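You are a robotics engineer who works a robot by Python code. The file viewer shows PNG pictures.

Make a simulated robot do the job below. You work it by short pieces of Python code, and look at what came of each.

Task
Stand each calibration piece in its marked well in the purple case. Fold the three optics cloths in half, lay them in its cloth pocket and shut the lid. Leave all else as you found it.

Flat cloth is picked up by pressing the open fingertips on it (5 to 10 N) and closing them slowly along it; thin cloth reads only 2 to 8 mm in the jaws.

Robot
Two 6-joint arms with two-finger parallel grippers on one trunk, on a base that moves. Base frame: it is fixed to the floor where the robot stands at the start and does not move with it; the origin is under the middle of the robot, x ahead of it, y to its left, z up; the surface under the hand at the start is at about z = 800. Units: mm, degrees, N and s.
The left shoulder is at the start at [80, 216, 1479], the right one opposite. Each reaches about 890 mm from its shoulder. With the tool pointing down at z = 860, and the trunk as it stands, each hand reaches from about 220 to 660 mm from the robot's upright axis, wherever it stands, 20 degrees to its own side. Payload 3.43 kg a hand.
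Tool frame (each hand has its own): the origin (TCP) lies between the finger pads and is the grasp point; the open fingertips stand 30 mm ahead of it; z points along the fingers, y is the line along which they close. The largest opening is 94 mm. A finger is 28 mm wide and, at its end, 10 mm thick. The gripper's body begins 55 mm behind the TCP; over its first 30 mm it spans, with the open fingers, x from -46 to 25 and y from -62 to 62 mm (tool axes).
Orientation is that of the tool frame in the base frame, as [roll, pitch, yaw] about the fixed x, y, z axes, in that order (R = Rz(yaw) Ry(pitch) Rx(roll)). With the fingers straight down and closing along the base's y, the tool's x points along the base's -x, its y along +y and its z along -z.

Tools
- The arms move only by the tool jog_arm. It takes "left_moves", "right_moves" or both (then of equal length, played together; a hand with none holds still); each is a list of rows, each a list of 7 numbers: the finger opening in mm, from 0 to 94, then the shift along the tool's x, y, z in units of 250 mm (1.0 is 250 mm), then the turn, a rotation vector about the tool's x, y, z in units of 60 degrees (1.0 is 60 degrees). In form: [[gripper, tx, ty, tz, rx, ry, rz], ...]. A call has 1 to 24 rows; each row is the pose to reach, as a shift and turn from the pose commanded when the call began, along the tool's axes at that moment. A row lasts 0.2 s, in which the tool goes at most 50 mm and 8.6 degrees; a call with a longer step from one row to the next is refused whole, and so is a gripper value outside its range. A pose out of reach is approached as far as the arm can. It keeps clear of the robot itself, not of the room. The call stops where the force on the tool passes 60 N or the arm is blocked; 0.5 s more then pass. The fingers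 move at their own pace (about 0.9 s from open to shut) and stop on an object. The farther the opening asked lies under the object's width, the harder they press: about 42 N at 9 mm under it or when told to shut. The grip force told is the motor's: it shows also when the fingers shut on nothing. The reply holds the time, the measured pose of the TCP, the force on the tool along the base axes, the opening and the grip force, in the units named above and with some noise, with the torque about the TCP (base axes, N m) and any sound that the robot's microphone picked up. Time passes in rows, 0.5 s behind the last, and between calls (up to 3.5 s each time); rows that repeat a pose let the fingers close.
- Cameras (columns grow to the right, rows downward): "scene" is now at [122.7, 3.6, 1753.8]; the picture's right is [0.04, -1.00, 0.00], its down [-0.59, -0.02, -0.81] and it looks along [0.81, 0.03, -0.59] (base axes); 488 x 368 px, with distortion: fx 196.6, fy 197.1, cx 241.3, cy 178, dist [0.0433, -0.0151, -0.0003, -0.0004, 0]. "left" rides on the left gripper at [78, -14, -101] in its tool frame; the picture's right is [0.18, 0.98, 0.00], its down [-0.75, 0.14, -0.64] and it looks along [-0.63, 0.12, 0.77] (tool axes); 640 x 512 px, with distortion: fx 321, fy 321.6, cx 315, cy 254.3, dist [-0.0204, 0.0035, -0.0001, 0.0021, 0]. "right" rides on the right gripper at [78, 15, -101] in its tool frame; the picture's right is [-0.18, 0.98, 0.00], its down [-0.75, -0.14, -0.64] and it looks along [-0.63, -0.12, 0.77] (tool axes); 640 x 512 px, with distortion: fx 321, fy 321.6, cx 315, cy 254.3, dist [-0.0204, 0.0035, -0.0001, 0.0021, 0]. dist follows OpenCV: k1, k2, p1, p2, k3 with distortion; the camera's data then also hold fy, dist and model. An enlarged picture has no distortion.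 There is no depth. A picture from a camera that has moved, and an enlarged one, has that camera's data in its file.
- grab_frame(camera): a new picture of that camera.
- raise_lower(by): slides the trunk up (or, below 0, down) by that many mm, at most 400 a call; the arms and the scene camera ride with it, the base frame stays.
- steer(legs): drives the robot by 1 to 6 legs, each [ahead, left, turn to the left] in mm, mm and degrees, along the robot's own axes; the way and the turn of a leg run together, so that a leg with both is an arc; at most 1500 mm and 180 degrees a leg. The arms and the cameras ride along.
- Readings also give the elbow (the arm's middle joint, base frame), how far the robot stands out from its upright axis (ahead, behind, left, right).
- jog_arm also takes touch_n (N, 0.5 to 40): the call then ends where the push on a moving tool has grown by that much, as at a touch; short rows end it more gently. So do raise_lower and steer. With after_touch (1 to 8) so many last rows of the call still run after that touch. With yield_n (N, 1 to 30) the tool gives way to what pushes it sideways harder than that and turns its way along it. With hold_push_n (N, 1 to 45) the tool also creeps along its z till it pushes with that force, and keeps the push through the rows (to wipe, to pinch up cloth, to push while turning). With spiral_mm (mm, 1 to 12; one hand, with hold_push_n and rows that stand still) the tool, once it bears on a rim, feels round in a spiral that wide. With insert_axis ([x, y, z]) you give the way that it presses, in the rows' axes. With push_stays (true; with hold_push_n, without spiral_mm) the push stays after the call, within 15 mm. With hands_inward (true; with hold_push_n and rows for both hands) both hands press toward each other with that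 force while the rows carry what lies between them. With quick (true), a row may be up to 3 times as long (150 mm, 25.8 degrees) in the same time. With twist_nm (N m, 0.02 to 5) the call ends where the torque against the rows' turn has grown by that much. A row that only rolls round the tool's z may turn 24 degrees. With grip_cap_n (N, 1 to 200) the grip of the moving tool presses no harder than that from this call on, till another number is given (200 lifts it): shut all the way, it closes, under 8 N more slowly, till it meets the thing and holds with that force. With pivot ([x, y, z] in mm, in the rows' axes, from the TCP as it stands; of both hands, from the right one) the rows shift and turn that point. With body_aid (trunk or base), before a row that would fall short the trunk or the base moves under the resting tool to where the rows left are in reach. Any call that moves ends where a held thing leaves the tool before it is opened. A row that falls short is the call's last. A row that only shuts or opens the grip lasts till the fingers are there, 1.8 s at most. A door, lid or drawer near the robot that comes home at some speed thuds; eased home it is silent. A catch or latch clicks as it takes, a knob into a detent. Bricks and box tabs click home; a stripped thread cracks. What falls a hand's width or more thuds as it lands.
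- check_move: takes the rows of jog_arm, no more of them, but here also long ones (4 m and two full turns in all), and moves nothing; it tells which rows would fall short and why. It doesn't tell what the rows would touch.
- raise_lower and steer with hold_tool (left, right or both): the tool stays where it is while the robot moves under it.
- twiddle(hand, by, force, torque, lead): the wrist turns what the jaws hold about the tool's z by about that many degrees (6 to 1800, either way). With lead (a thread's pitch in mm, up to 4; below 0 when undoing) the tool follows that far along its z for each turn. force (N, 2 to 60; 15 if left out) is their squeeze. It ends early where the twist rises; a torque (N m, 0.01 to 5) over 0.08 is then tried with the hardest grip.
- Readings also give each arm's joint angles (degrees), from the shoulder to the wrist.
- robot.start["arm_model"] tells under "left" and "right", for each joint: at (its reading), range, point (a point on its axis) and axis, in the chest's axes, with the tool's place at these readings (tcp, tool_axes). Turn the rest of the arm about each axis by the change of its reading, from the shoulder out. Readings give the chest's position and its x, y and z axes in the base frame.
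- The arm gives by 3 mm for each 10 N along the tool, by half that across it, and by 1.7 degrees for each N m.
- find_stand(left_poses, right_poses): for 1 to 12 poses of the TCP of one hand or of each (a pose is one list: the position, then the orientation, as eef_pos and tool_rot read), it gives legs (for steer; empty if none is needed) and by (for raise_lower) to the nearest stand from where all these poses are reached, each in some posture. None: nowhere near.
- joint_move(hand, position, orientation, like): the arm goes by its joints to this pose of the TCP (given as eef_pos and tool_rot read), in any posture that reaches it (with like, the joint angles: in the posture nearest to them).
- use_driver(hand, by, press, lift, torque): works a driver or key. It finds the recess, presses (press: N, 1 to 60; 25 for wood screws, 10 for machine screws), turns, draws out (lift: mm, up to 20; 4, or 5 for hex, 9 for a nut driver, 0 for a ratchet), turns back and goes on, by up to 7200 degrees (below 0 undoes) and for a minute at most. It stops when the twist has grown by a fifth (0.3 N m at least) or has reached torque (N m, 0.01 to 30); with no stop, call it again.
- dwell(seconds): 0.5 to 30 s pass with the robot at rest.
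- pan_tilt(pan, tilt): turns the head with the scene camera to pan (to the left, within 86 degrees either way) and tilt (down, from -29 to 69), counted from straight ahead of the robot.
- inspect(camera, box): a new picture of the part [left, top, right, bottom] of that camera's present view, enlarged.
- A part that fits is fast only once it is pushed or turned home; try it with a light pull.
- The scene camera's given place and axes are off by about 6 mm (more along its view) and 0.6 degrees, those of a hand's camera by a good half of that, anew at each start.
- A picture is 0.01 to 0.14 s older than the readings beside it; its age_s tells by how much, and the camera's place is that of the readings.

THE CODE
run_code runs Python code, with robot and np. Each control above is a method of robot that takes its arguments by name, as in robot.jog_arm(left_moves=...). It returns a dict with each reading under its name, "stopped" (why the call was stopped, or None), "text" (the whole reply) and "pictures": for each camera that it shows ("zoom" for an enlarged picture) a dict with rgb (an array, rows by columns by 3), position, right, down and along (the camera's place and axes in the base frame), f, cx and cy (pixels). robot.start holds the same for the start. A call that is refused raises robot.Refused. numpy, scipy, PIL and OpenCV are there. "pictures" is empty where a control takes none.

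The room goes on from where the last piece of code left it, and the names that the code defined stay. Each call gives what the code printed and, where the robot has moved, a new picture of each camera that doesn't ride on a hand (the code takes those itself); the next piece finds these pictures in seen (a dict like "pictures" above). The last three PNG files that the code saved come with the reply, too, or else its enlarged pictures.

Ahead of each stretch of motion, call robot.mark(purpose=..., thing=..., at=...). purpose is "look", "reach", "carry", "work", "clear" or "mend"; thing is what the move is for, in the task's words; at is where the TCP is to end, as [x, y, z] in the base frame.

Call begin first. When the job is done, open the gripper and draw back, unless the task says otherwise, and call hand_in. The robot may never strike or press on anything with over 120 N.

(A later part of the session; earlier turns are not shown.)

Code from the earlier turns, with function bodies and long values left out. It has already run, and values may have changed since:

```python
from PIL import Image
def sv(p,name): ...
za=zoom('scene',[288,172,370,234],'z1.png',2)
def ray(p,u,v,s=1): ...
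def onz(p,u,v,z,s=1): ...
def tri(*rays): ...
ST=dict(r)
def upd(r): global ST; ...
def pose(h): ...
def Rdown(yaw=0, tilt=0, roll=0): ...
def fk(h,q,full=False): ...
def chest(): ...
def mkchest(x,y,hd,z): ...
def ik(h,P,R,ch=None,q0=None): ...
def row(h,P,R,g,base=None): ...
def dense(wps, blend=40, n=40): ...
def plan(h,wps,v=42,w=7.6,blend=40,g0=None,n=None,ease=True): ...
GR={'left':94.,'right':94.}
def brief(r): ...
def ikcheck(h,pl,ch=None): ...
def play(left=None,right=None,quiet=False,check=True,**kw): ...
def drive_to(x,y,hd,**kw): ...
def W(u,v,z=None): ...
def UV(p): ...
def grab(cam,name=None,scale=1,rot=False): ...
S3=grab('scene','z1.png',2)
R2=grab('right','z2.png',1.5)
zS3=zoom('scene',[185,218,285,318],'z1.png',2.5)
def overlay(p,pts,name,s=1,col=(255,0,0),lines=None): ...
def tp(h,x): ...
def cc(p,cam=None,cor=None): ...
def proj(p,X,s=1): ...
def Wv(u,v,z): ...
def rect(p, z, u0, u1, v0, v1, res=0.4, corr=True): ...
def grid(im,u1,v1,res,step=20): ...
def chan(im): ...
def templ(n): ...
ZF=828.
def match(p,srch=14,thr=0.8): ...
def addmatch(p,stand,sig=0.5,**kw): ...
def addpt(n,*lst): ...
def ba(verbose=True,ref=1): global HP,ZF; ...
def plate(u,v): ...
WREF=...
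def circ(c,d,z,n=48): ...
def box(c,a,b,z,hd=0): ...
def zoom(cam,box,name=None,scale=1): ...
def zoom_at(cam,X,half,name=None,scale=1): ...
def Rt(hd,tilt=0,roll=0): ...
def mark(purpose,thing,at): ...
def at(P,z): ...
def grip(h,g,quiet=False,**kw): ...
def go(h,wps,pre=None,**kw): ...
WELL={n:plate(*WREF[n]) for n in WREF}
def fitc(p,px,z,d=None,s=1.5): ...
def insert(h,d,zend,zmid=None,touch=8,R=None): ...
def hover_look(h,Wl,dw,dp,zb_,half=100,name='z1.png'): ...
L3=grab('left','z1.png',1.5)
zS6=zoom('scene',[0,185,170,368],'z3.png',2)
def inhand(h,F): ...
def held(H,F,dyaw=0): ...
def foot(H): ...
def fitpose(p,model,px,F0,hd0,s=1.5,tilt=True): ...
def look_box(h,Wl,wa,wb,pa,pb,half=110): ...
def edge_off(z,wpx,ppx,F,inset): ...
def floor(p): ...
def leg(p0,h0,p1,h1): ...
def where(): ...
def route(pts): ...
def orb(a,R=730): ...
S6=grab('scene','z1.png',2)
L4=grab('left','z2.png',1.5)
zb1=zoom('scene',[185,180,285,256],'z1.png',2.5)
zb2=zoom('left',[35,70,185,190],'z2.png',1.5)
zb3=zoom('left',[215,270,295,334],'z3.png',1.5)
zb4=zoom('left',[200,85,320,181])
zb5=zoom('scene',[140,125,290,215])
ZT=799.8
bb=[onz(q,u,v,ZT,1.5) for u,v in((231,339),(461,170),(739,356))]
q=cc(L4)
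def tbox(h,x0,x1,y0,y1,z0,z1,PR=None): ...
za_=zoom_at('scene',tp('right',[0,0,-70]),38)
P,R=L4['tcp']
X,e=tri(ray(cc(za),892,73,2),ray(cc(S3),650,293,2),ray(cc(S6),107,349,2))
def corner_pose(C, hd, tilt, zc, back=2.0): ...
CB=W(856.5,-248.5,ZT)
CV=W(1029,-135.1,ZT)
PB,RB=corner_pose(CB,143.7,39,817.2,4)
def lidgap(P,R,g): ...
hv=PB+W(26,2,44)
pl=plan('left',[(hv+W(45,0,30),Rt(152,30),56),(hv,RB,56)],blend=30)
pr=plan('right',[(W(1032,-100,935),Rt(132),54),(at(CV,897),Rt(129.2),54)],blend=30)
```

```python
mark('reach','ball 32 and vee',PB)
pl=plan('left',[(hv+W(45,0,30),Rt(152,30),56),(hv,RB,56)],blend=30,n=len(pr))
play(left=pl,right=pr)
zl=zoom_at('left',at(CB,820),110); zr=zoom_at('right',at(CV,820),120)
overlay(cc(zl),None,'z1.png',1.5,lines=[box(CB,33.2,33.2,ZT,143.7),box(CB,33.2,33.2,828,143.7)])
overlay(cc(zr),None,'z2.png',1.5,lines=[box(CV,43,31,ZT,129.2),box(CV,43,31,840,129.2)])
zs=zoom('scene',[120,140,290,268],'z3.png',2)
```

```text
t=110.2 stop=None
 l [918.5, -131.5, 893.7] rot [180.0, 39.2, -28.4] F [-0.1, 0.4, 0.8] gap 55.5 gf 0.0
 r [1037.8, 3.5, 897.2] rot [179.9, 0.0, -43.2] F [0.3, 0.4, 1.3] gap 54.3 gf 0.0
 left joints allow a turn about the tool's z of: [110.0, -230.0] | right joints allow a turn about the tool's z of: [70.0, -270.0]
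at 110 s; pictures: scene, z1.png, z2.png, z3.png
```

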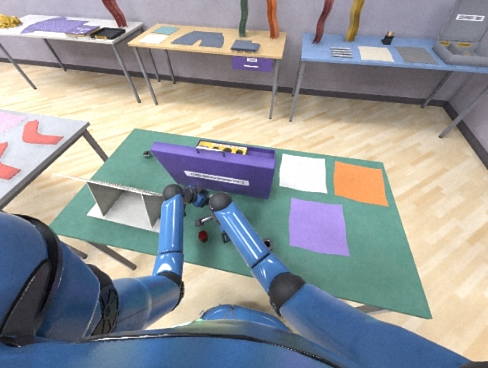

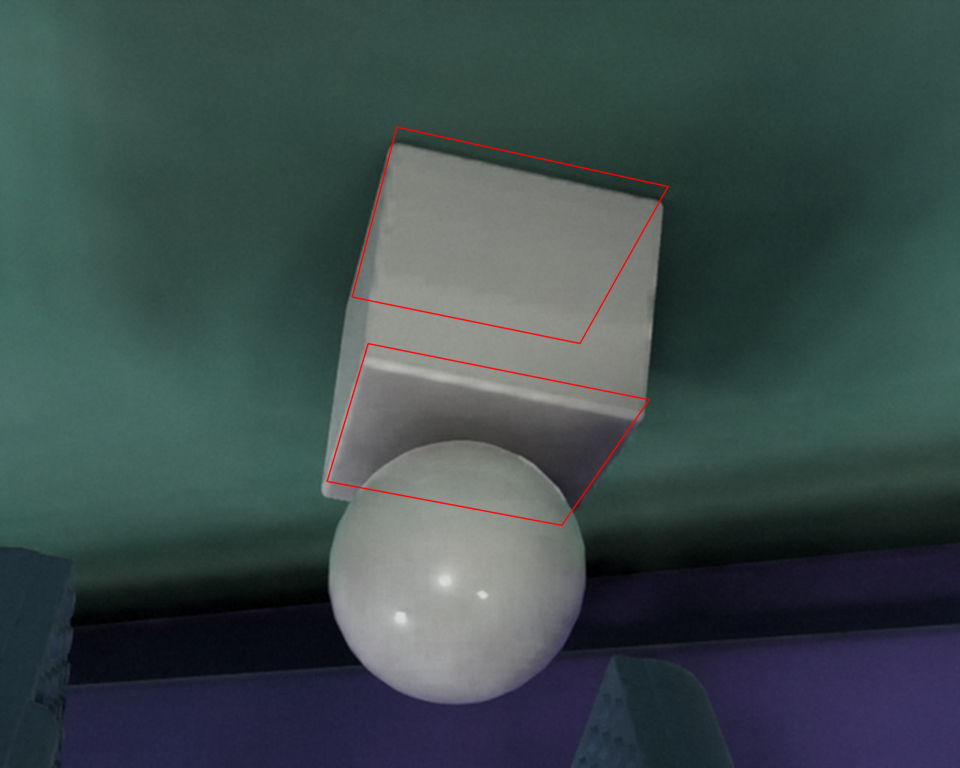

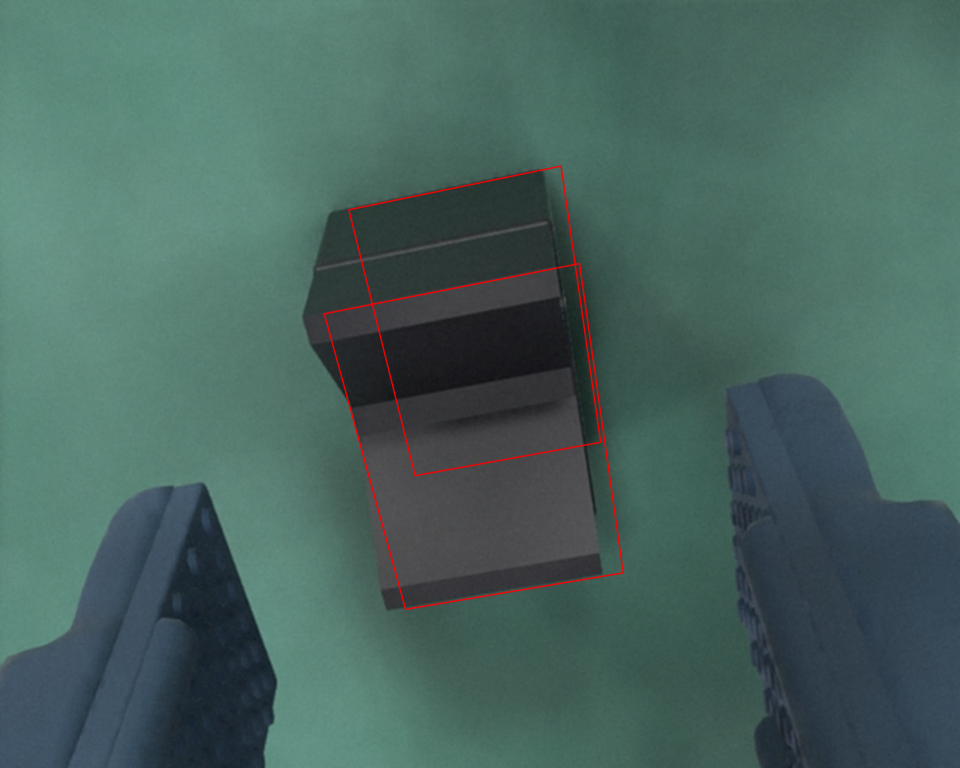

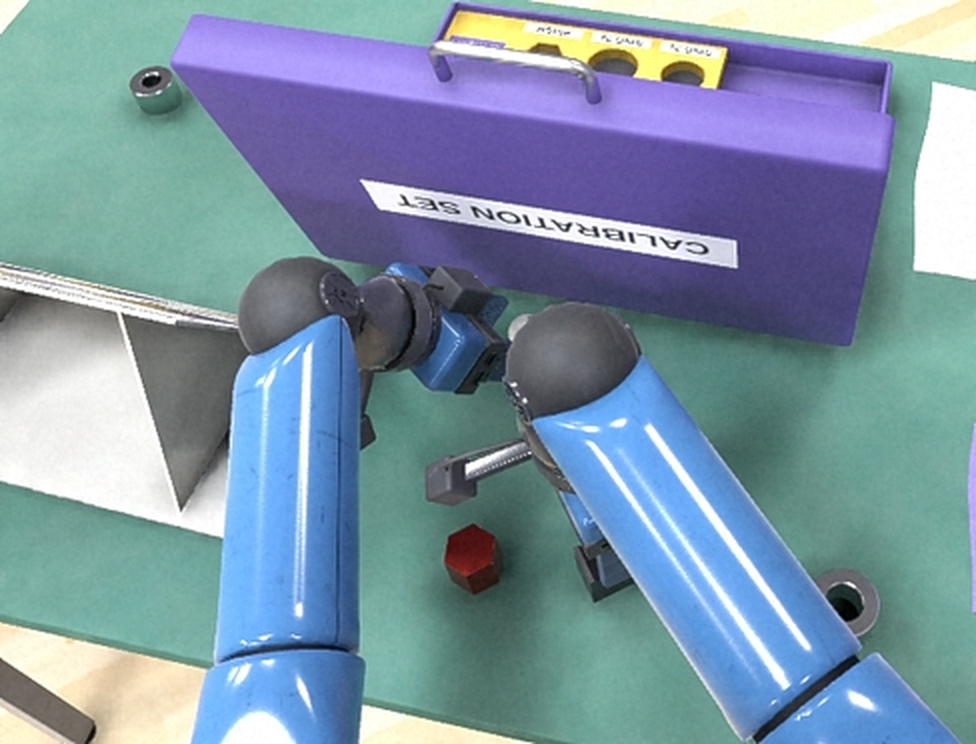

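```python
for a,b in (((394,141),(461,170)),((664,202),(739,356)),((366,358),(408,413)),((645,417),(703,604))):
    X,e=tri(ray(cc(zl),*a,1.5),ray(cc(zb3),*b,1.5)); print(UV(X),e)
for a,b in (((331,211),(542,125)),((543,171),(760,379)),((303,317),(345,229)),((559,269),(606,507)),((603,574),(339,686)),((387,610),(72,441))):
    X,e=tri(ray(cc(zr),*a,1.5),ray(cc(zb2),*b,1.5)); print(UV(X),e)
w_=16.7
xb,e=fitpose(zl,[(-w_,-w_,0),(-w_,w_,0),(-w_,-w_,28),(-w_,w_,28),(w_,-w_,28)],[(394,141),(664,202),(366,358),(645,417),(322,496)],CB,143.7,tilt=False); print(np.round(xb,2).tolist(),e,UV(CB+xb[:3]))
L_,W_=21.6,15.4
xv,e=fitpose(zr,[(-L_,-W_,0),(-L_,W_,0),(-L_,-W_,40),(-L_,W_,40),(L_,W_,40),(L_,-W_,40)],[(331,211),(543,171),(303,317),(559,269),(603,574),(387,610)],CV,129.2,tilt=False); print(np.round(xv,2).tolist(),e,UV(CV+xv[:3]))
```

```text
[ 880.2 -244.9  801.2] [0.7, 0.7]
[ 862.1 -271.9  802.7] [0.8, 0.8]
[ 880.6 -245.2  829.7] [0.7, 0.7]
[ 862.  -271.8  830.8] [0.6, 0.6]
[1056.4 -142.7  804. ] [0.9, 0.9]
[1031.9 -161.1  801.7] [1.3, 1.3]
[1056.1 -142.6  842.8] [1.2, 1.2]
[1031.7 -160.9  840.6] [1.1, 1.1]
[1005.9 -128.9  842.5] [1.2, 1.2]
[1030.2 -111.   844.3] [1.1, 1.1]
[-1.14, 0.63, 1.36, -0.0, 0.0, -0.51] 1.943037027059992 [ 855.5 -247.7  801.2]
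[1.69, 2.03, -0.21, -0.0, 0.01, -0.33] 1.1751108191394906 [1030.9 -133.3  799.6]
at 110 s; pictures: none, as the robot has not moved
```

```python
CB=W(856.7,-248.0,801); CV=W(1030.9,-133.3,800.3)
PB,RB=corner_pose(CB,143.4,39,818,4)
mark('reach','ball 32 and vee',PB)
pl=plan('left',[(PB+W(6,-2,17),RB,52),(PB,RB,49)],v=12,blend=10)
pr=plan('right',[(at(CV,847.8),Rt(128.9),52)],n=len(pl))
r=play(left=pl,right=pr,touch_n=10)
assert r['stopped'] is None
r=upd(robot.jog_arm(left_moves=[[21.,0,0,0,0,0,0]],right_moves=[[19.,0,0,0,0,0,0]])); GR['left']=21; GR['right']=19; brief(r)
zl=zoom_at('left',at(CB,820),120); zr=zoom_at('right',at(CV,820),130)
overlay(cc(zl),None,'z1.png',1.5,lines=[box(CB,33.2,33.2,801,143.4),box(CB,33.2,33.2,829,143.4)])
overlay(cc(zr),None,'z2.png',1.5,lines=[box(CV,43,31,ZT,128.9),box(CV,43,31,840,128.9)])
```

```text
t=112.7 stop=None
 l [892.6, -137.1, 849.1] rot [179.8, 38.8, -29.1] F [0.3, -0.3, 4.0] gap 49.4 gf 0.1
 r [1039.0, 6.6, 847.6] rot [180.0, 0.0, -43.1] F [-0.3, 0.5, 0.9] gap 51.7 gf 0.0
 left joints allow a turn about the tool's z of: [100.0, -230.0] | right joints allow a turn about the tool's z of: [70.0, -270.0]
t=113.7 stop=None
 l [892.4, -137.3, 849.8] rot [179.9, 38.8, -29.0] F [1.0, -0.2, 4.0] gap 33.1 gf 42.3
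 r [1038.8, 6.4, 847.3] rot [180.0, 0.0, -43.1] F [-1.0, 0.6, 0.8] gap 31.5 gf 41.5
 left joints allow a turn about the tool's z of: [100.0, -230.0] | right joints allow a turn about the tool's z of: [70.0, -270.0]
at 114 s; pictures: scene, z1.png, z2.png
```

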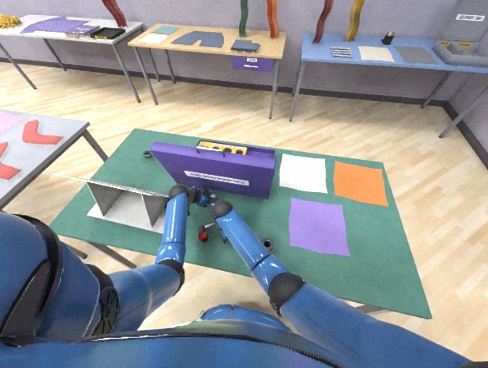

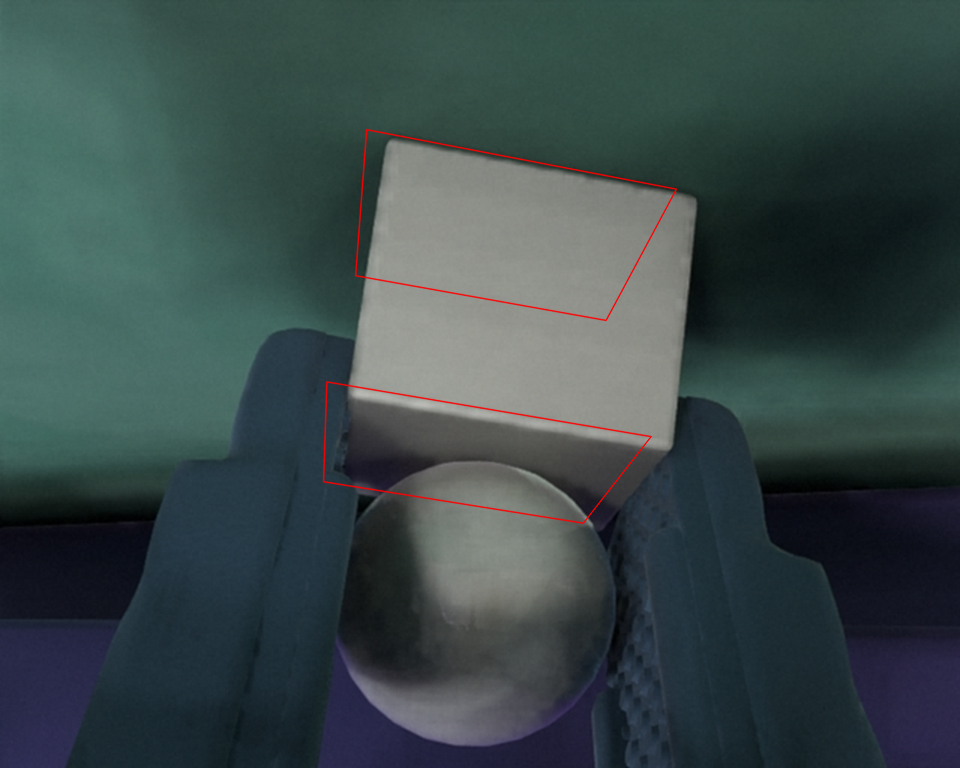

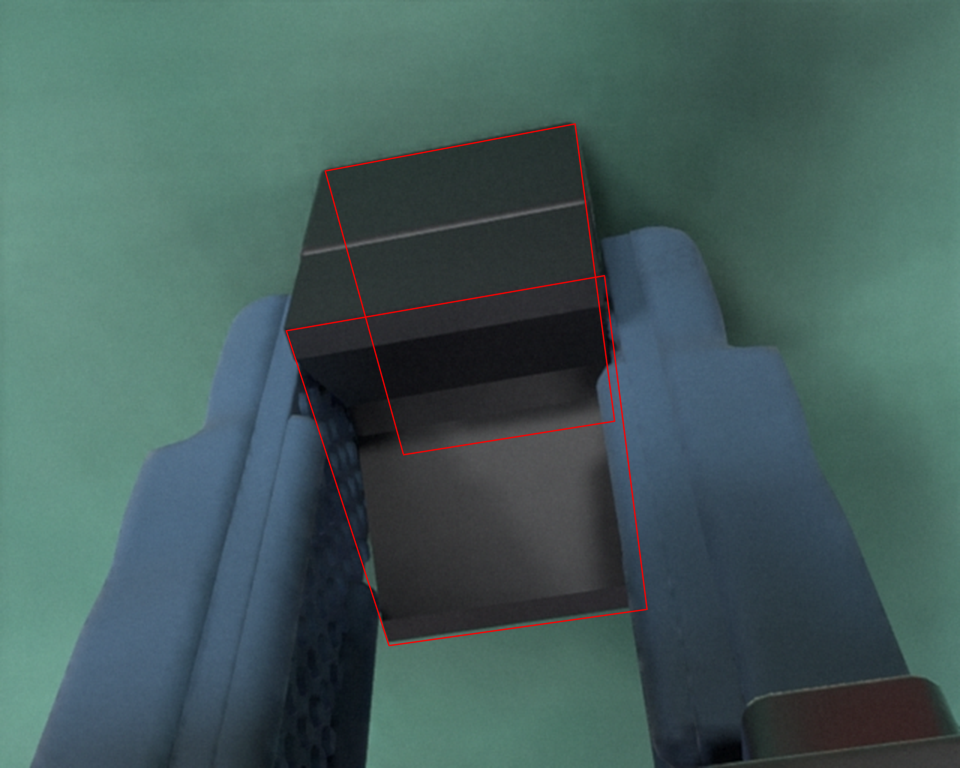

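```python
xb,e=fitpose(zl,[(-w_,-w_,0),(-w_,w_,0),(-w_,-w_,28),(-w_,w_,28)],[(387,138),(698,198),(349,393),(674,449)],CB,143.4,tilt=False); print(np.round(xb,2).tolist(),e)
HL=inhand('left',CB+xb[:3]); HR=inhand('right',CV)
mark('carry','ball 32 and vee',WELL['vee']+[0,0,33])
pl=plan('left',[(*held(HL,W(880,-247,850)),21),(*held(HL,W(950,-235,890)),21),(*held(HL,W(1055,-225,892)),21)],blend=[25,40],v=40)
pr=plan('right',[(*held(HR,W(1031,-125,888)),19),(*held(HR,W(1053,220,892),-20),19)],blend=45,v=44)
n=max(len(pl),len(pr))
pl=plan('left',[(*held(HL,W(880,-247,850)),21),(*held(HL,W(950,-235,890)),21),(*held(HL,W(1055,-225,892)),21)],blend=[25,40],n=n)
print(min(lidgap(*p) for p in pl))
play(left=pl,right=pr)
grab('left','z1.png',1); grab('right','z2.png',1)
```

```text
[-0.93, -2.12, 0.86, -0.0, 0.0, -0.33] 1.231339296658731
21.39066245819606
t=116.6 stop=None
 l [1084.2, -86.8, 939.8] rot [179.8, 38.7, -29.0] F [-2.2, 0.9, -0.1] gap 33.1 gf 42.1
 r [1015.0, 359.7, 939.4] rot [-179.8, -0.1, -63.1] F [-1.3, -1.0, -2.1] gap 31.5 gf 42.5
 left joints allow a turn about the tool's z of: [110.0, -230.0] | right joints allow a turn about the tool's z of: [90.0, -240.0]
at 117 s; pictures: scene, z1.png, z2.png
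```

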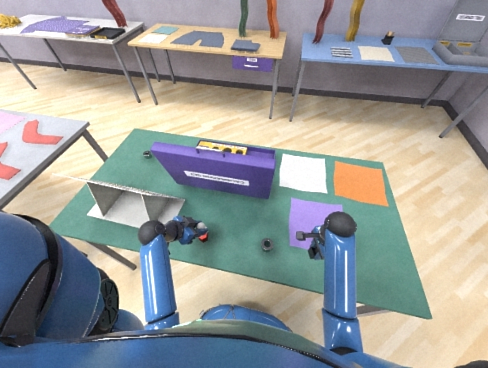

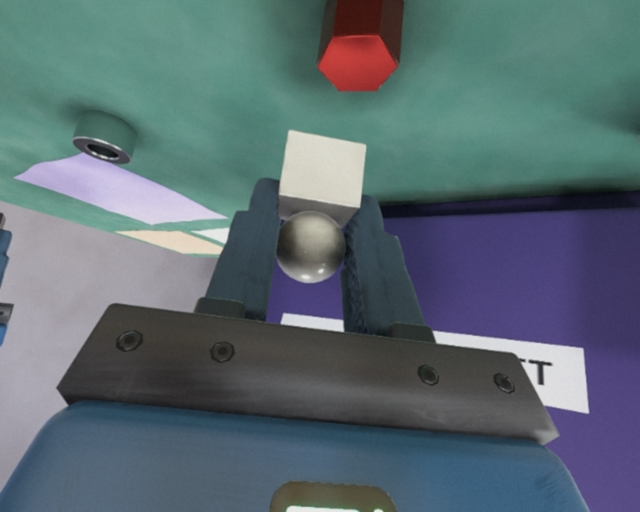

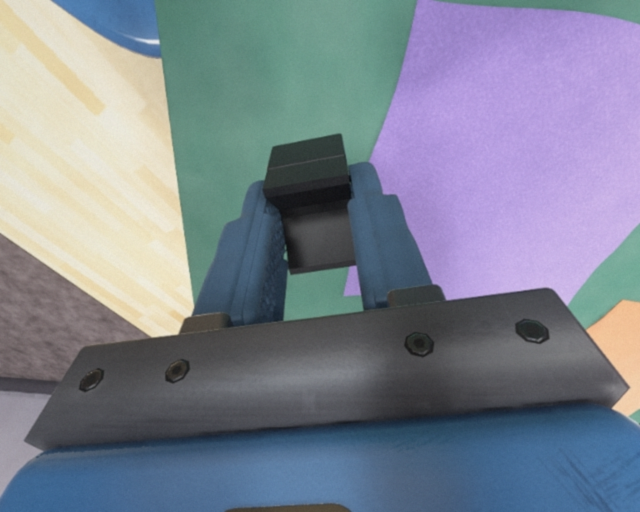

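```python
zcl6=zoom('scene',[270,140,400,255])
r=upd(robot.pan_tilt(pan=-8,tilt=48))
r=route([orb(180),orb(90),orb(0),(190,-300,0)]); print(r['text'].split('\n')[-3:])
S7=grab('scene','z1.png',2)
STAND=3
zs=zoom_at('scene',W(600,-300,830),65,'z2.png',2); m=addmatch(zs,STAND,srch=20); print({n:(round(float(a[2]),1),round(float(a[3]),1)) for n,a in m.items()})
```

```text
t=137.3 stop=None
 l [593.3, 58.8, 939.9] rot [179.7, 38.6, 153.1] F [0.7, 0.1, 1.3] gap 33.1 gf 41.6
 r [679.5, -384.8, 939.0] rot [-179.8, -0.1, 118.7] F [0.6, 0.3, -2.3] gap 31.5 gf 41.8
 cut short: leg 2, 3
(array([ 214.9, -288.5]), np.float64(2.0185425839058526))
['chest axes: [[0.9856, 0.1688, -0.0012], [-0.1688, 0.9856, 0.0016], [0.0015, -0.0014, 1.0]]', 'head pan, tilt: [-7.9, 48.1]', 'cut short: leg 2, 3']
{'f000': (-0.2, -0.1), 'f001': (-0.2, -0.1), 'f010': (-0.2, 0.0), 'f011': (-0.2, -0.0), 'f020': (-0.2, -0.0), 'f021': (-0.2, -0.1), 'f030': (-0.2, -0.1), 'f031': (-0.2, -0.1), 'f100': (-0.2, -0.1), 'f101': (-0.2, -0.1), 'f110': (-0.3, -0.2), 'f111': (-0.2, -0.1), 'f120': (-0.3, -0.1), 'f121': (-0.3, -0.1), 'f130': (-0.3, -0.2), 'f131': (-0.2, -0.2), 'f200': (-0.2, -0.1), 'f201': (-0.2, -0.1), 'f210': (-0.3, -0.1), 'f211': (-0.3, -0.1), 'f220': (-0.3, -0.2), 'f221': (-0.3, -0.2), 'f230': (-0.3, -0.1), 'f231': (-0.3, -0.2)}
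at 137 s; pictures: scene, z1.png, z2.png
```

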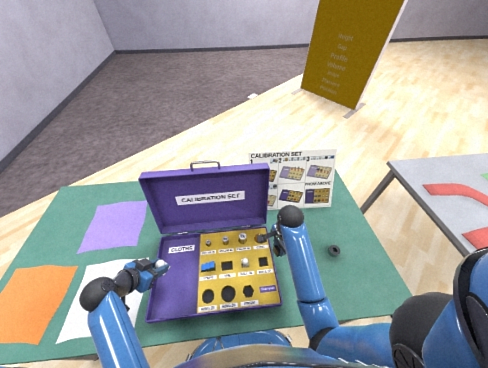

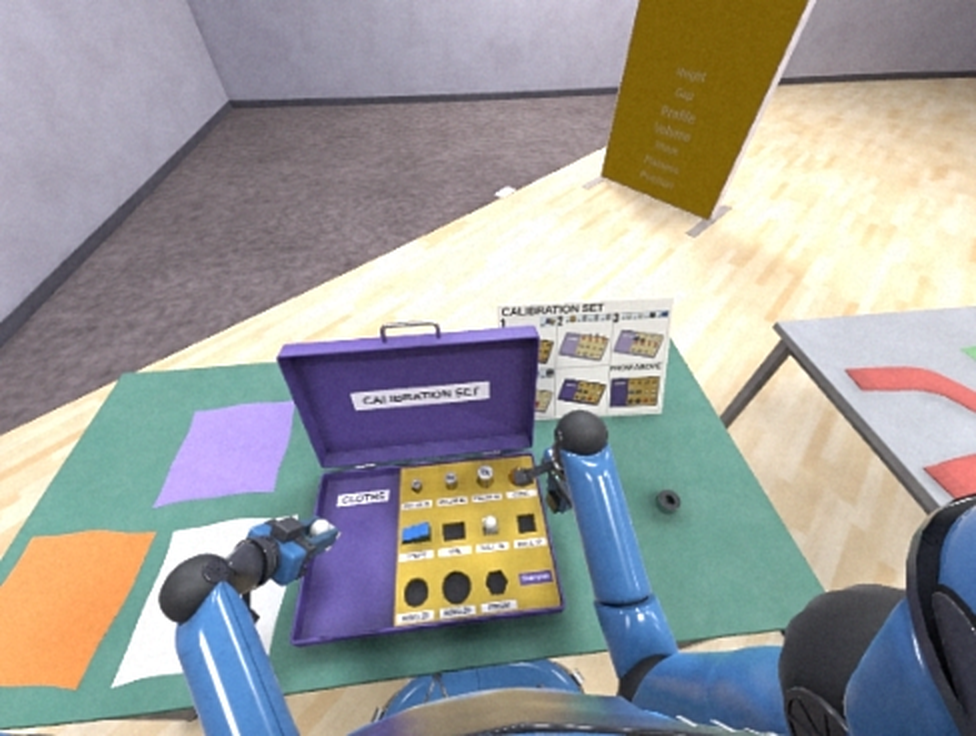

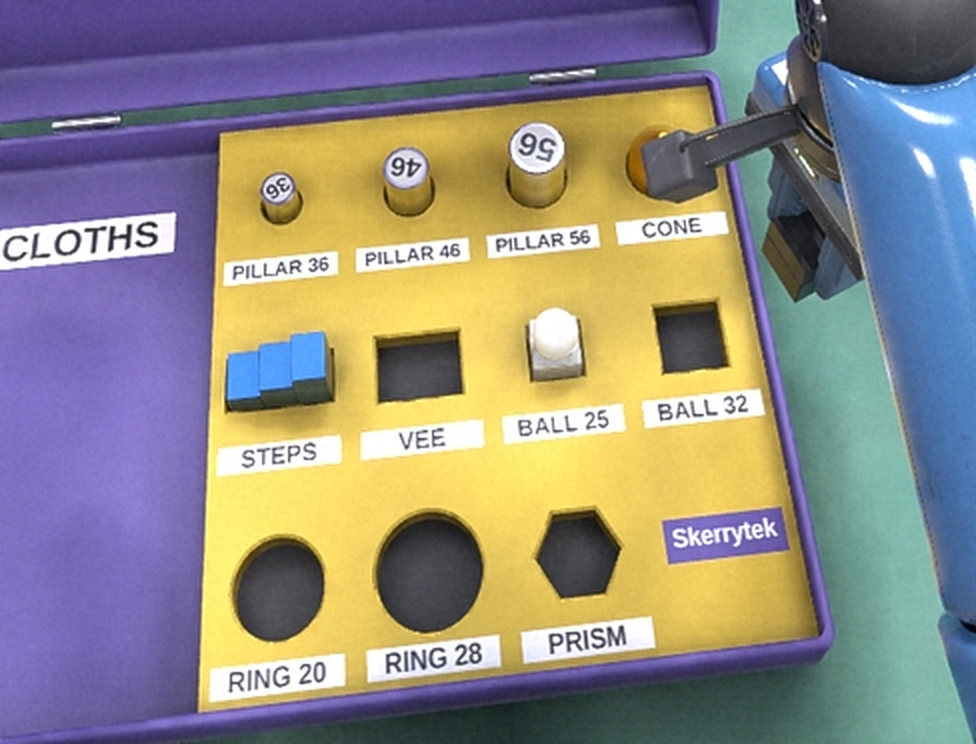

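```python
for n in WELL: WELL[n]=plate(*WREF[n])+W(0.3,0.3,0)
H=HR; Wl=WELL['vee']; dy=269.7-128.9
mark('carry','vee',at(Wl,862))
go('right',[(*held(H,at(Wl,888),dy),19),(*held(H,at(Wl,ZF+8),dy),19)],blend=25,v=40)
z,F,hdn=look_box('right',Wl,36.5,48.5,43,31,130)
```

```text
t=139.9 stop=None
 l [592.4, 60.6, 939.8] rot [179.8, 38.7, 153.2] F [0.9, 0.7, -0.3] gap 33.1 gf 41.7
 r [639.9, -176.5, 884.6] rot [179.9, 0.0, 97.8] F [0.1, 1.9, -1.8] gap 31.5 gf 42.3
 right joints allow a turn about the tool's z of: [40.0, -300.0]
{'f010': (0.7, 1.2), 'f011': (0.6, 1.2), 'f020': (0.6, 1.2), 'f101': (0.4, 1.3), 'f110': (0.3, 1.2), 'f210': (-0.0, 1.1), 'f211': (-0.1, 1.0), 'f220': (-0.2, 0.9), 'f221': (-0.2, 0.8)}
at 140 s; pictures: scene, z1.png
```

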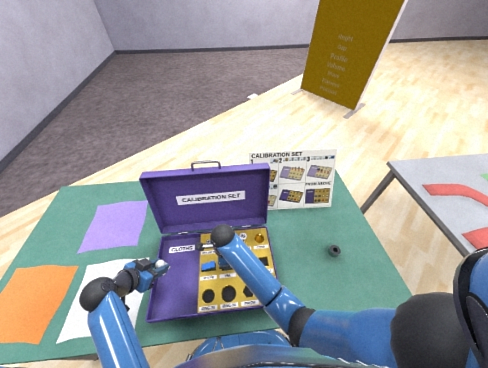

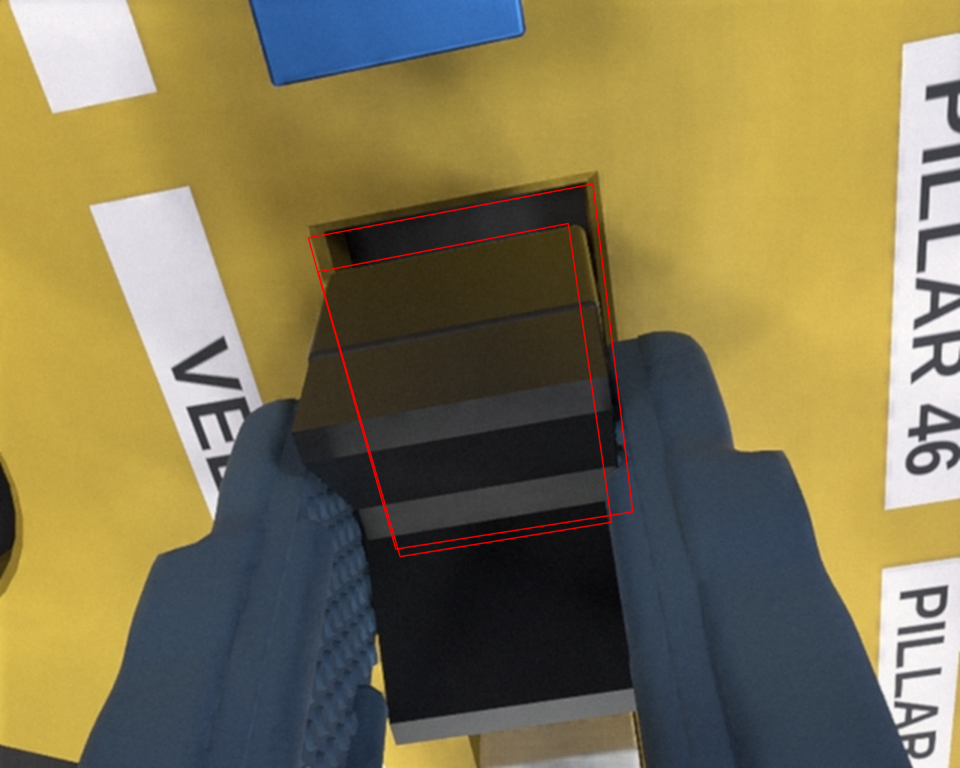

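```python
off,ang=edge_off(z,[(309,226),(599,171)],[(331,271),(583,225)],F,None)
r=insert('right',off*0.85,857.5)
print(UV(foot(H))); assert foot(H)[2]<817
P,R=pose('right')
mark('clear','vee',W(620,-570,940))
grip('right',41,quiet=True)
go('right',[(at(P,938),R,41),(W(620,-570,940),Rt(-25),74)],blend=35,v=44,quiet=True)
H=HL; Wl=WELL['b32']; dy=-90.3-143.1
mark('carry','ball 32',held(H,at(Wl,814.5),dy)[0])
go('left',[(*held(H,W(605,-300,895),dy+8),21),(*held(H,at(Wl,890),dy),21),(*held(H,at(Wl,ZF+8),dy),21)],blend=[50,28],v=42)
z,F,hdn=look_box('left',Wl,38.5,38.5,33.2,33.2,120)
zs=zoom_at('scene',W(600,-300,830),65,'z2.png',2)
```

```text
well 36.9 piece 31.1 off [0.1 0.3] turn 0.1
t=142.2 stop=stopped in row 7 (right hand): the force on the tool changed by as much as was asked; the commanded pose now lies on the row's line, as far along as the tool got
 l [592.1, 61.0, 939.6] rot [179.9, 38.8, 153.2] F [0.7, 0.6, 0.0] gap 33.1 gf 42.1
 r [639.9, -176.5, 861.3] rot [179.9, 0.0, 97.8] F [1.3, 2.4, -1.3] gap 31.5 gf 42.2
 right joints allow a turn about the tool's z of: [40.0, -300.0] | stopped in row 7 (right hand): the force on the tool changed by as much as was asked; the commanded pose now lies on the row's line, as far along as the tool got
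[ 610.4 -259.9  814.3]
t=149.2 stop=None
 l [656.8, -314.3, 885.1] rot [180.0, 38.9, 97.5] F [1.8, 0.0, -0.1] gap 33.1 gf 42.2
 r [689.7, -481.7, 939.9] rot [-179.8, 0.0, 162.5] F [0.9, 1.0, 0.3] gap 73.3 gf 0.1
 left joints allow a turn about the tool's z of: [110.0, -230.0]
{'f021': (0.6, -2.6), 'f030': (0.3, -2.9), 'f031': (0.3, -2.8), 'f130': (-0.8, -3.1), 'f131': (-0.8, -3.3), 'f230': (-1.5, -3.3), 'f231': (-1.5, -3.5)}
at 149 s; pictures: scene, z1.png, z2.png
```

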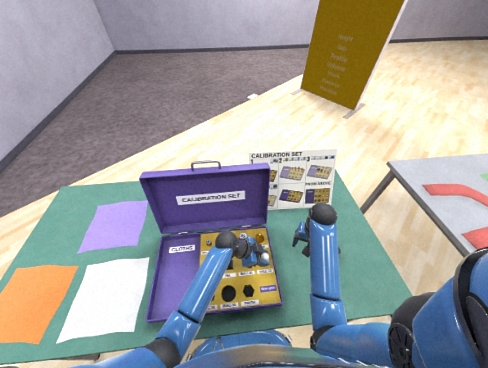

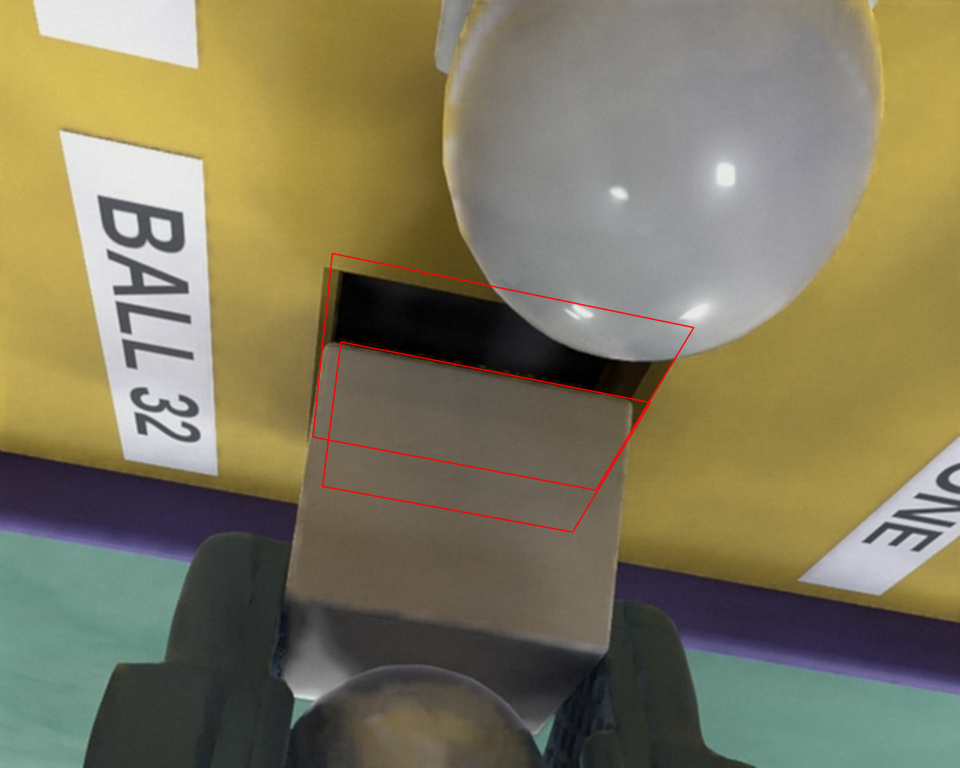

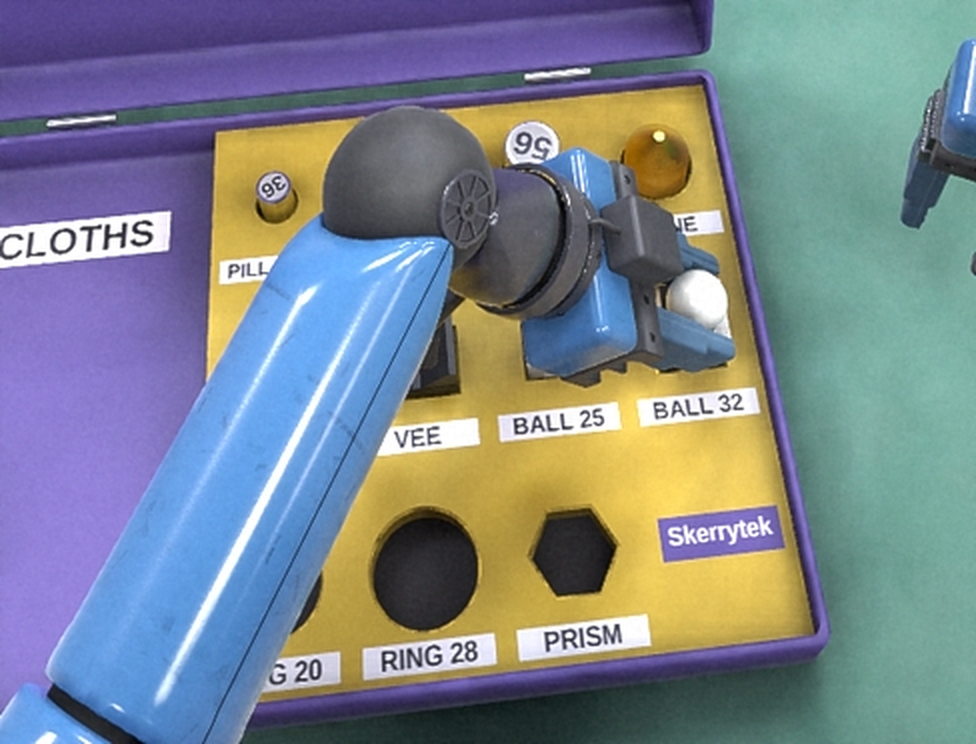

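```python
zb32=z
addmatch(z,STAND)
s=ba()
for n in WELL: WELL[n]=plate(*WREF[n])+W(0.3,0,0)
Wl=WELL['b32']
q=cc(z)
x,e=fitpose(z,[(-w_,-w_,0),(-w_,w_,0),(-w_,-w_,28),(-w_,w_,28),(w_,-w_,28),(w_,w_,28)],[(324,341),(633,401),(284,598),(609,652),(290,697),(537,731)],F,hdn); print(np.round(x,2).tolist(),e,'foot',UV(F+x[:3]),'hd',hdn+x[5])
print('well corner',UV(onz(q,324,266,ZF,1.5)),'model centre',UV(Wl),'edge pts',UV(onz(q,494,287+14,ZF,1.5)),UV(onz(q,309,440,ZF,1.5)),UV(onz(q,655,395,ZF,1.5)))
pp=[onz(q,u,v,F[2]+x[2],1.5) for u,v in((324,341),(633,401))]; print([UV(a) for a in pp])
```

```text
rms 0.37181506130397096 n 673
{'scene': [-1.85, 0.5, -4.61, 0.34, -0.09, 0.38], 'left': [2.49, -3.25, -2.33, -0.27, -0.18, -0.41], 'right': [-0.49, 1.59, 5.58, -0.08, 0.13, 0.36]}
fing [13.7 47.6 28.3] plate [0.64, -0.59, 0.77, 0.31, 3.18, 5.21, -0.18, -0.12, 831.1] stands {1: [0.0, 0.0, 0.0], 0: [-0.27, 0.56, -0.01], 3: [0.14, 0.53, 0.0]}
cl_fl [725.4 -10.8 805.3]
cl_fr [ 725.2 -121.9  804.8]
cl_nl [701.9 -10.7 804.6]
conetip [ 625.4 -538.7  853.4]
lil_nr [754.  137.9 801.5]
p36top [ 717.9 -741.   832.9]
p56top [820.1  80.6 855.2]
r28top [ 625.8 -723.4  830.2]
st_bnl [ 736.3 -546.9  803. ]
st_bnr [ 721.1 -564.1  802.9]
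st_tfl [ 776.6 -582.6  831.4]
st_tfr [ 761.9 -600.3  830.6]
st_tnl [ 736.  -546.7  850.2]
st_tnr [ 720.7 -564.   850.4]
wh_fr [693.4  72.2 802.2]
[-1.2, -0.22, 0.74, -0.12, 0.41, 1.32] 3.2523214645587473 foot [ 609.1 -411.4  837.9] hd -88.87638895859091
well corner [ 591.  -391.9  831.1] model centre [ 610.7 -411.5  831.1] edge pts [ 609.  -392.1  831.1] [ 591.1 -429.   831.1] [ 630.1 -403.5  831.1]
[array([ 592.1, -394.4,  837.9]), array([ 625.4, -394.4,  837.9])]
at 149 s; pictures: none, as the robot has not moved
```

```python
P,R=pose('left')
r=insert('left',W(1.6,-0.2),P[2]-(F[2]-811))
print(UV(foot(H))); assert foot(H)[2]<818
P,R=pose('left')
mark('clear','ball 32',W(615,-40,940))
grip('left',44,quiet=True)
go('left',[(P+W(0,14,72),R,44),(W(612,-220,942),Rt(-55,20),60),(W(615,-30,940),Rt(-15,0),62)],blend=[30,80],v=42)
zs=zoom_at('scene',W(600,-300,830),65,'z2.png',2)
Image.fromarray(zb4['rgb']).resize((960,768),Image.LANCZOS).save('z3.png')
```

```text
t=150.5 stop=stopped in row 4 (left hand): the force on the tool changed by as much as was asked; the commanded pose now lies on the row's line, as far along as the tool got
 l [659.4, -314.6, 879.6] rot [179.9, 38.9, 97.4] F [-0.8, 1.0, -0.3] gap 33.1 gf 41.8
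 r [690.2, -481.8, 939.6] rot [-179.8, -0.1, 162.5] F [-0.7, 0.8, -0.1] gap 73.3 gf 0.1
 left joints allow a turn about the tool's z of: [110.0, -230.0] | stopped in row 4 (left hand): the force on the tool changed by as much as was asked; the commanded pose now lies on the row's line, as far along as the tool got
[ 613.  -412.   831.7]
Traceback (most recent call last):
  File "code53", line 4, in <module>
    print(UV(foot(H))); assert foot(H)[2]<818
                               ^^^^^^^^^^^^^^
AssertionError
at 151 s; pictures: scene
```

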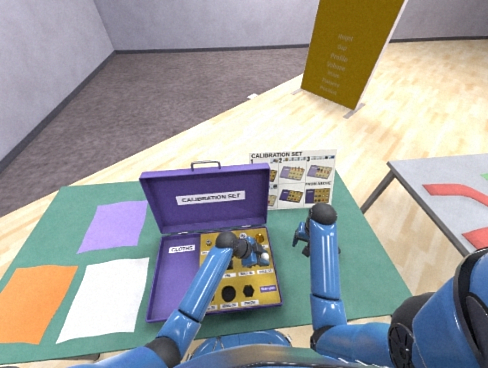

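```python
z,F,hdn=look_box('left',Wl,38.5,38.5,33.2,33.2,100)
zs=zoom_at('scene',Wl,20,'z2.png',2)
print(ST['left_wrist_force'],ST['left_wrist_torque'])
```

```text
{'f021': (-0.3, -0.3), 'f030': (-0.4, -0.4), 'f031': (-0.3, -0.3), 'f130': (-0.5, -0.4), 'f131': (-0.5, -0.5), 'f230': (-0.5, -0.5), 'f231': (-0.6, -0.6)}
[-0.8, 1.0, -0.3] [0.13, 0.01, 0.31]
at 151 s; pictures: z1.png, z2.png
```

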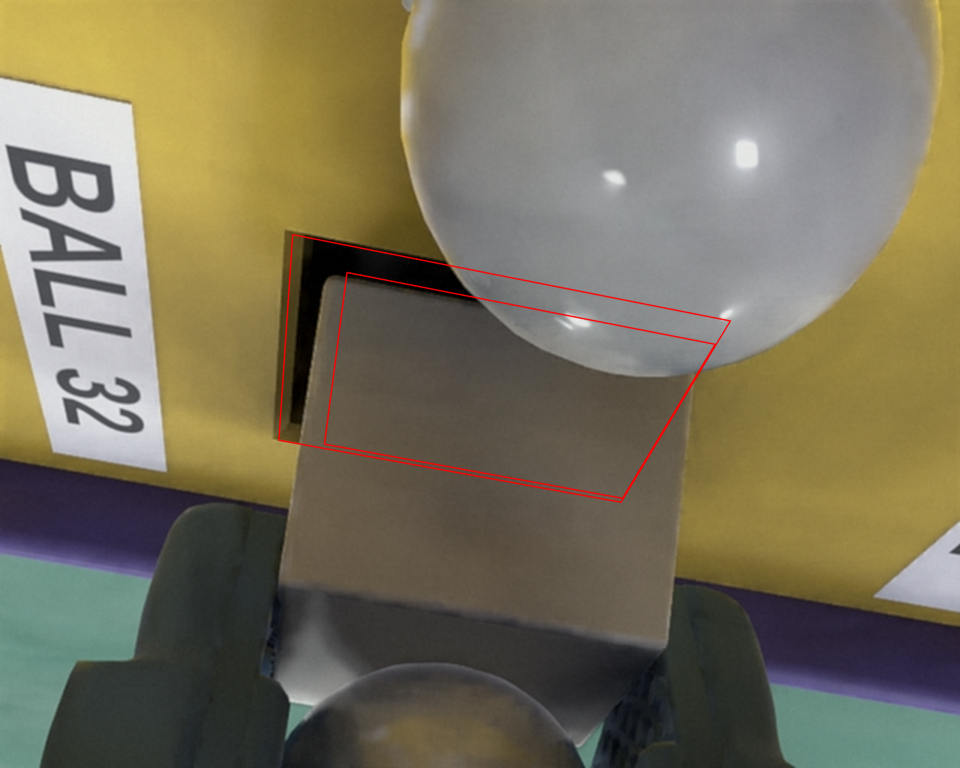

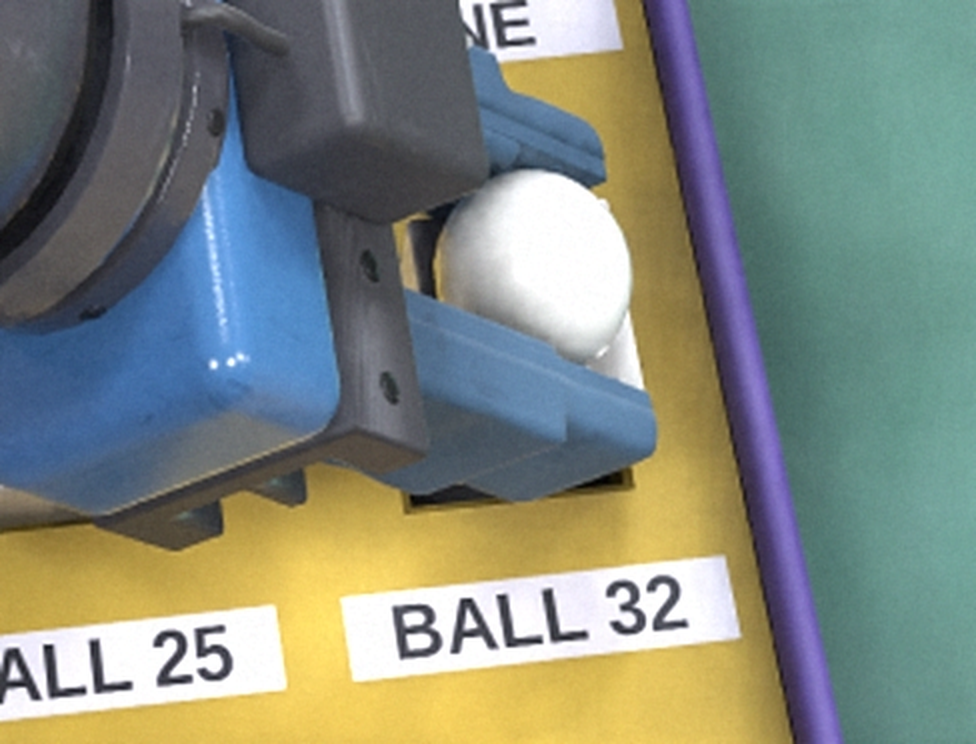

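```python
q=cc(z)
a=UV(onz(q,286,230,ZF,1.5)); a2=UV(onz(q,275,439,ZF,1.5)); print(a,a2)
for dz in(0,-1,1): print(dz,UV(onz(q,324,274,ZF+dz,1.5)),UV(onz(q,485,303,ZF+dz,1.5)))
x,e=fitpose(z,[(-w_,-w_,0),(-w_,-w_,28),(-w_,w_,28),(w_,-w_,28),(w_,w_,28)],[(324,274),(278,583),(668,645),(287,702),(581,744)],F,hdn); print(np.round(x,2).tolist(),e,'foot',UV(F+x[:3]),'hd',hdn+x[5])
```

```text
[ 591.  -391.8  831.1] [ 590.9 -430.7  831.1]
0 [ 594.5 -397.2  831.1] [ 608.9 -396.9  831.1]
-1 [ 594.4 -398.8  830.1] [ 609.  -398.5  830.1]
1 [ 594.5 -395.6  832.1] [ 608.7 -395.3  832.1]
[-1.16, -0.48, 0.65, -0.1, 0.18, 1.58] 4.654226652330124 foot [ 611.7 -412.3  832.3] hd -88.72100325027307
at 151 s; pictures: none, as the robot has not moved
```

```python
P,R=pose('left'); Q=P+W(-0.8,2.5,0)
mark('mend','ball 32',at(Q,863))
pl=[(P+[0,0,2],R,21),(Q+[0,0,2],R,21),(Q+[0,0,1],R,21)]+[(at(Q,zz),R,21) for zz in np.linspace(P[2]-3,859.5,5)]
r=play(left=pl,touch_n=8)
print(UV(foot(H)))
z=zoom_at('left',Wl,100,'z1.png',1.5)
```

```text
t=152.9 stop=stopped in row 8 (left hand): the force on the tool changed by as much as was asked; the commanded pose now lies on the row's line, as far along as the tool got
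 l [657.9, -312.2, 863.8] rot [179.9, 38.9, 97.4] F [-0.6, 0.2, 0.7] gap 33.1 gf 42.4
 r [689.7, -481.7, 939.8] rot [-179.8, 0.0, 162.5] F [-0.6, 0.1, 0.1] gap 73.3 gf 0.0
 left joints allow a turn about the tool's z of: [110.0, -230.0] | stopped in row 8 (left hand): the force on the tool changed by as much as was asked; the commanded pose now lies on the row's line, as far along as the tool got
[ 611.8 -409.4  815.9]
at 153 s; pictures: scene, z1.png
```

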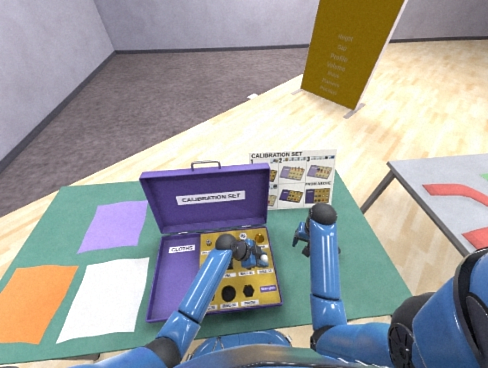

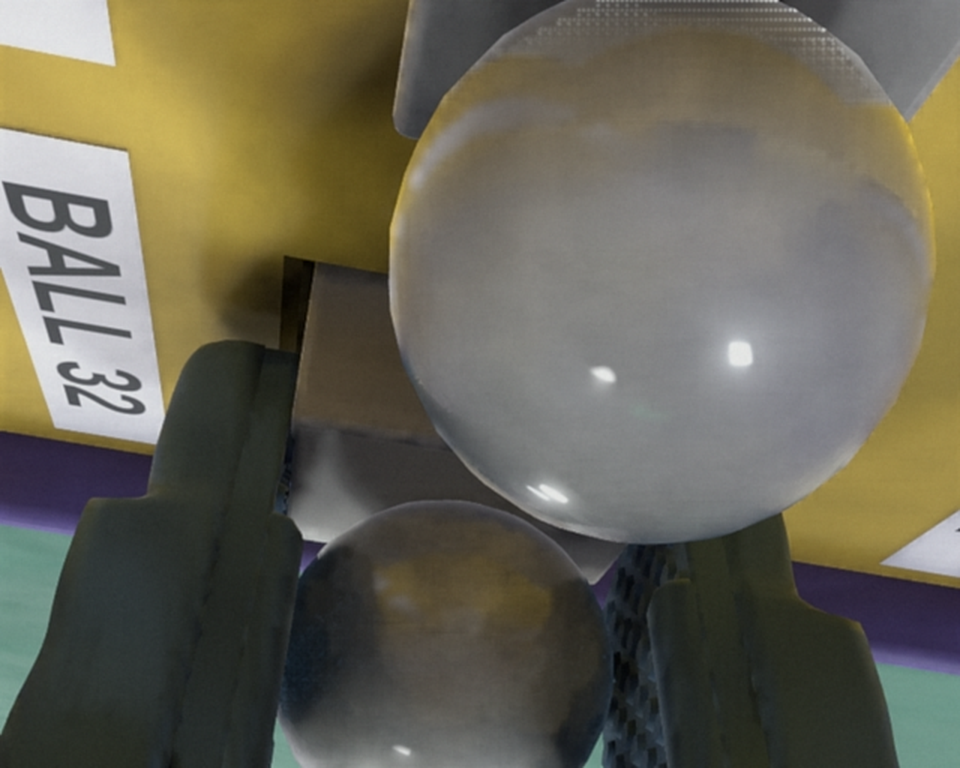

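```python
P,R=pose('left')
mark('clear','ball 32',W(610,-25,940))
grip('left',44,quiet=True)
go('left',[(P+W(0,12,74),R,44),(W(610,-220,942),Rt(-65,20),58),(W(610,-25,940),Rt(-46,0),60)],blend=[30,80],v=42)
zs=zoom_at('scene',W(600,-300,830),65,'z2.png',2)
Image.fromarray(zb4['rgb']).resize((960,768),Image.LANCZOS).save('z3.png')
```

```text
t=156.7 stop=None
 l [605.9, 57.5, 941.2] rot [-179.9, -0.2, 141.9] F [0.6, -1.9, -1.4] gap 58.1 gf 0.1
 r [689.6, -481.7, 940.0] rot [-179.8, 0.0, 162.5] F [-0.8, 0.1, 0.3] gap 73.3 gf 0.1
 left joints allow a turn about the tool's z of: [110.0, -220.0]
at 157 s; pictures: scene, z2.png, z3.png
```

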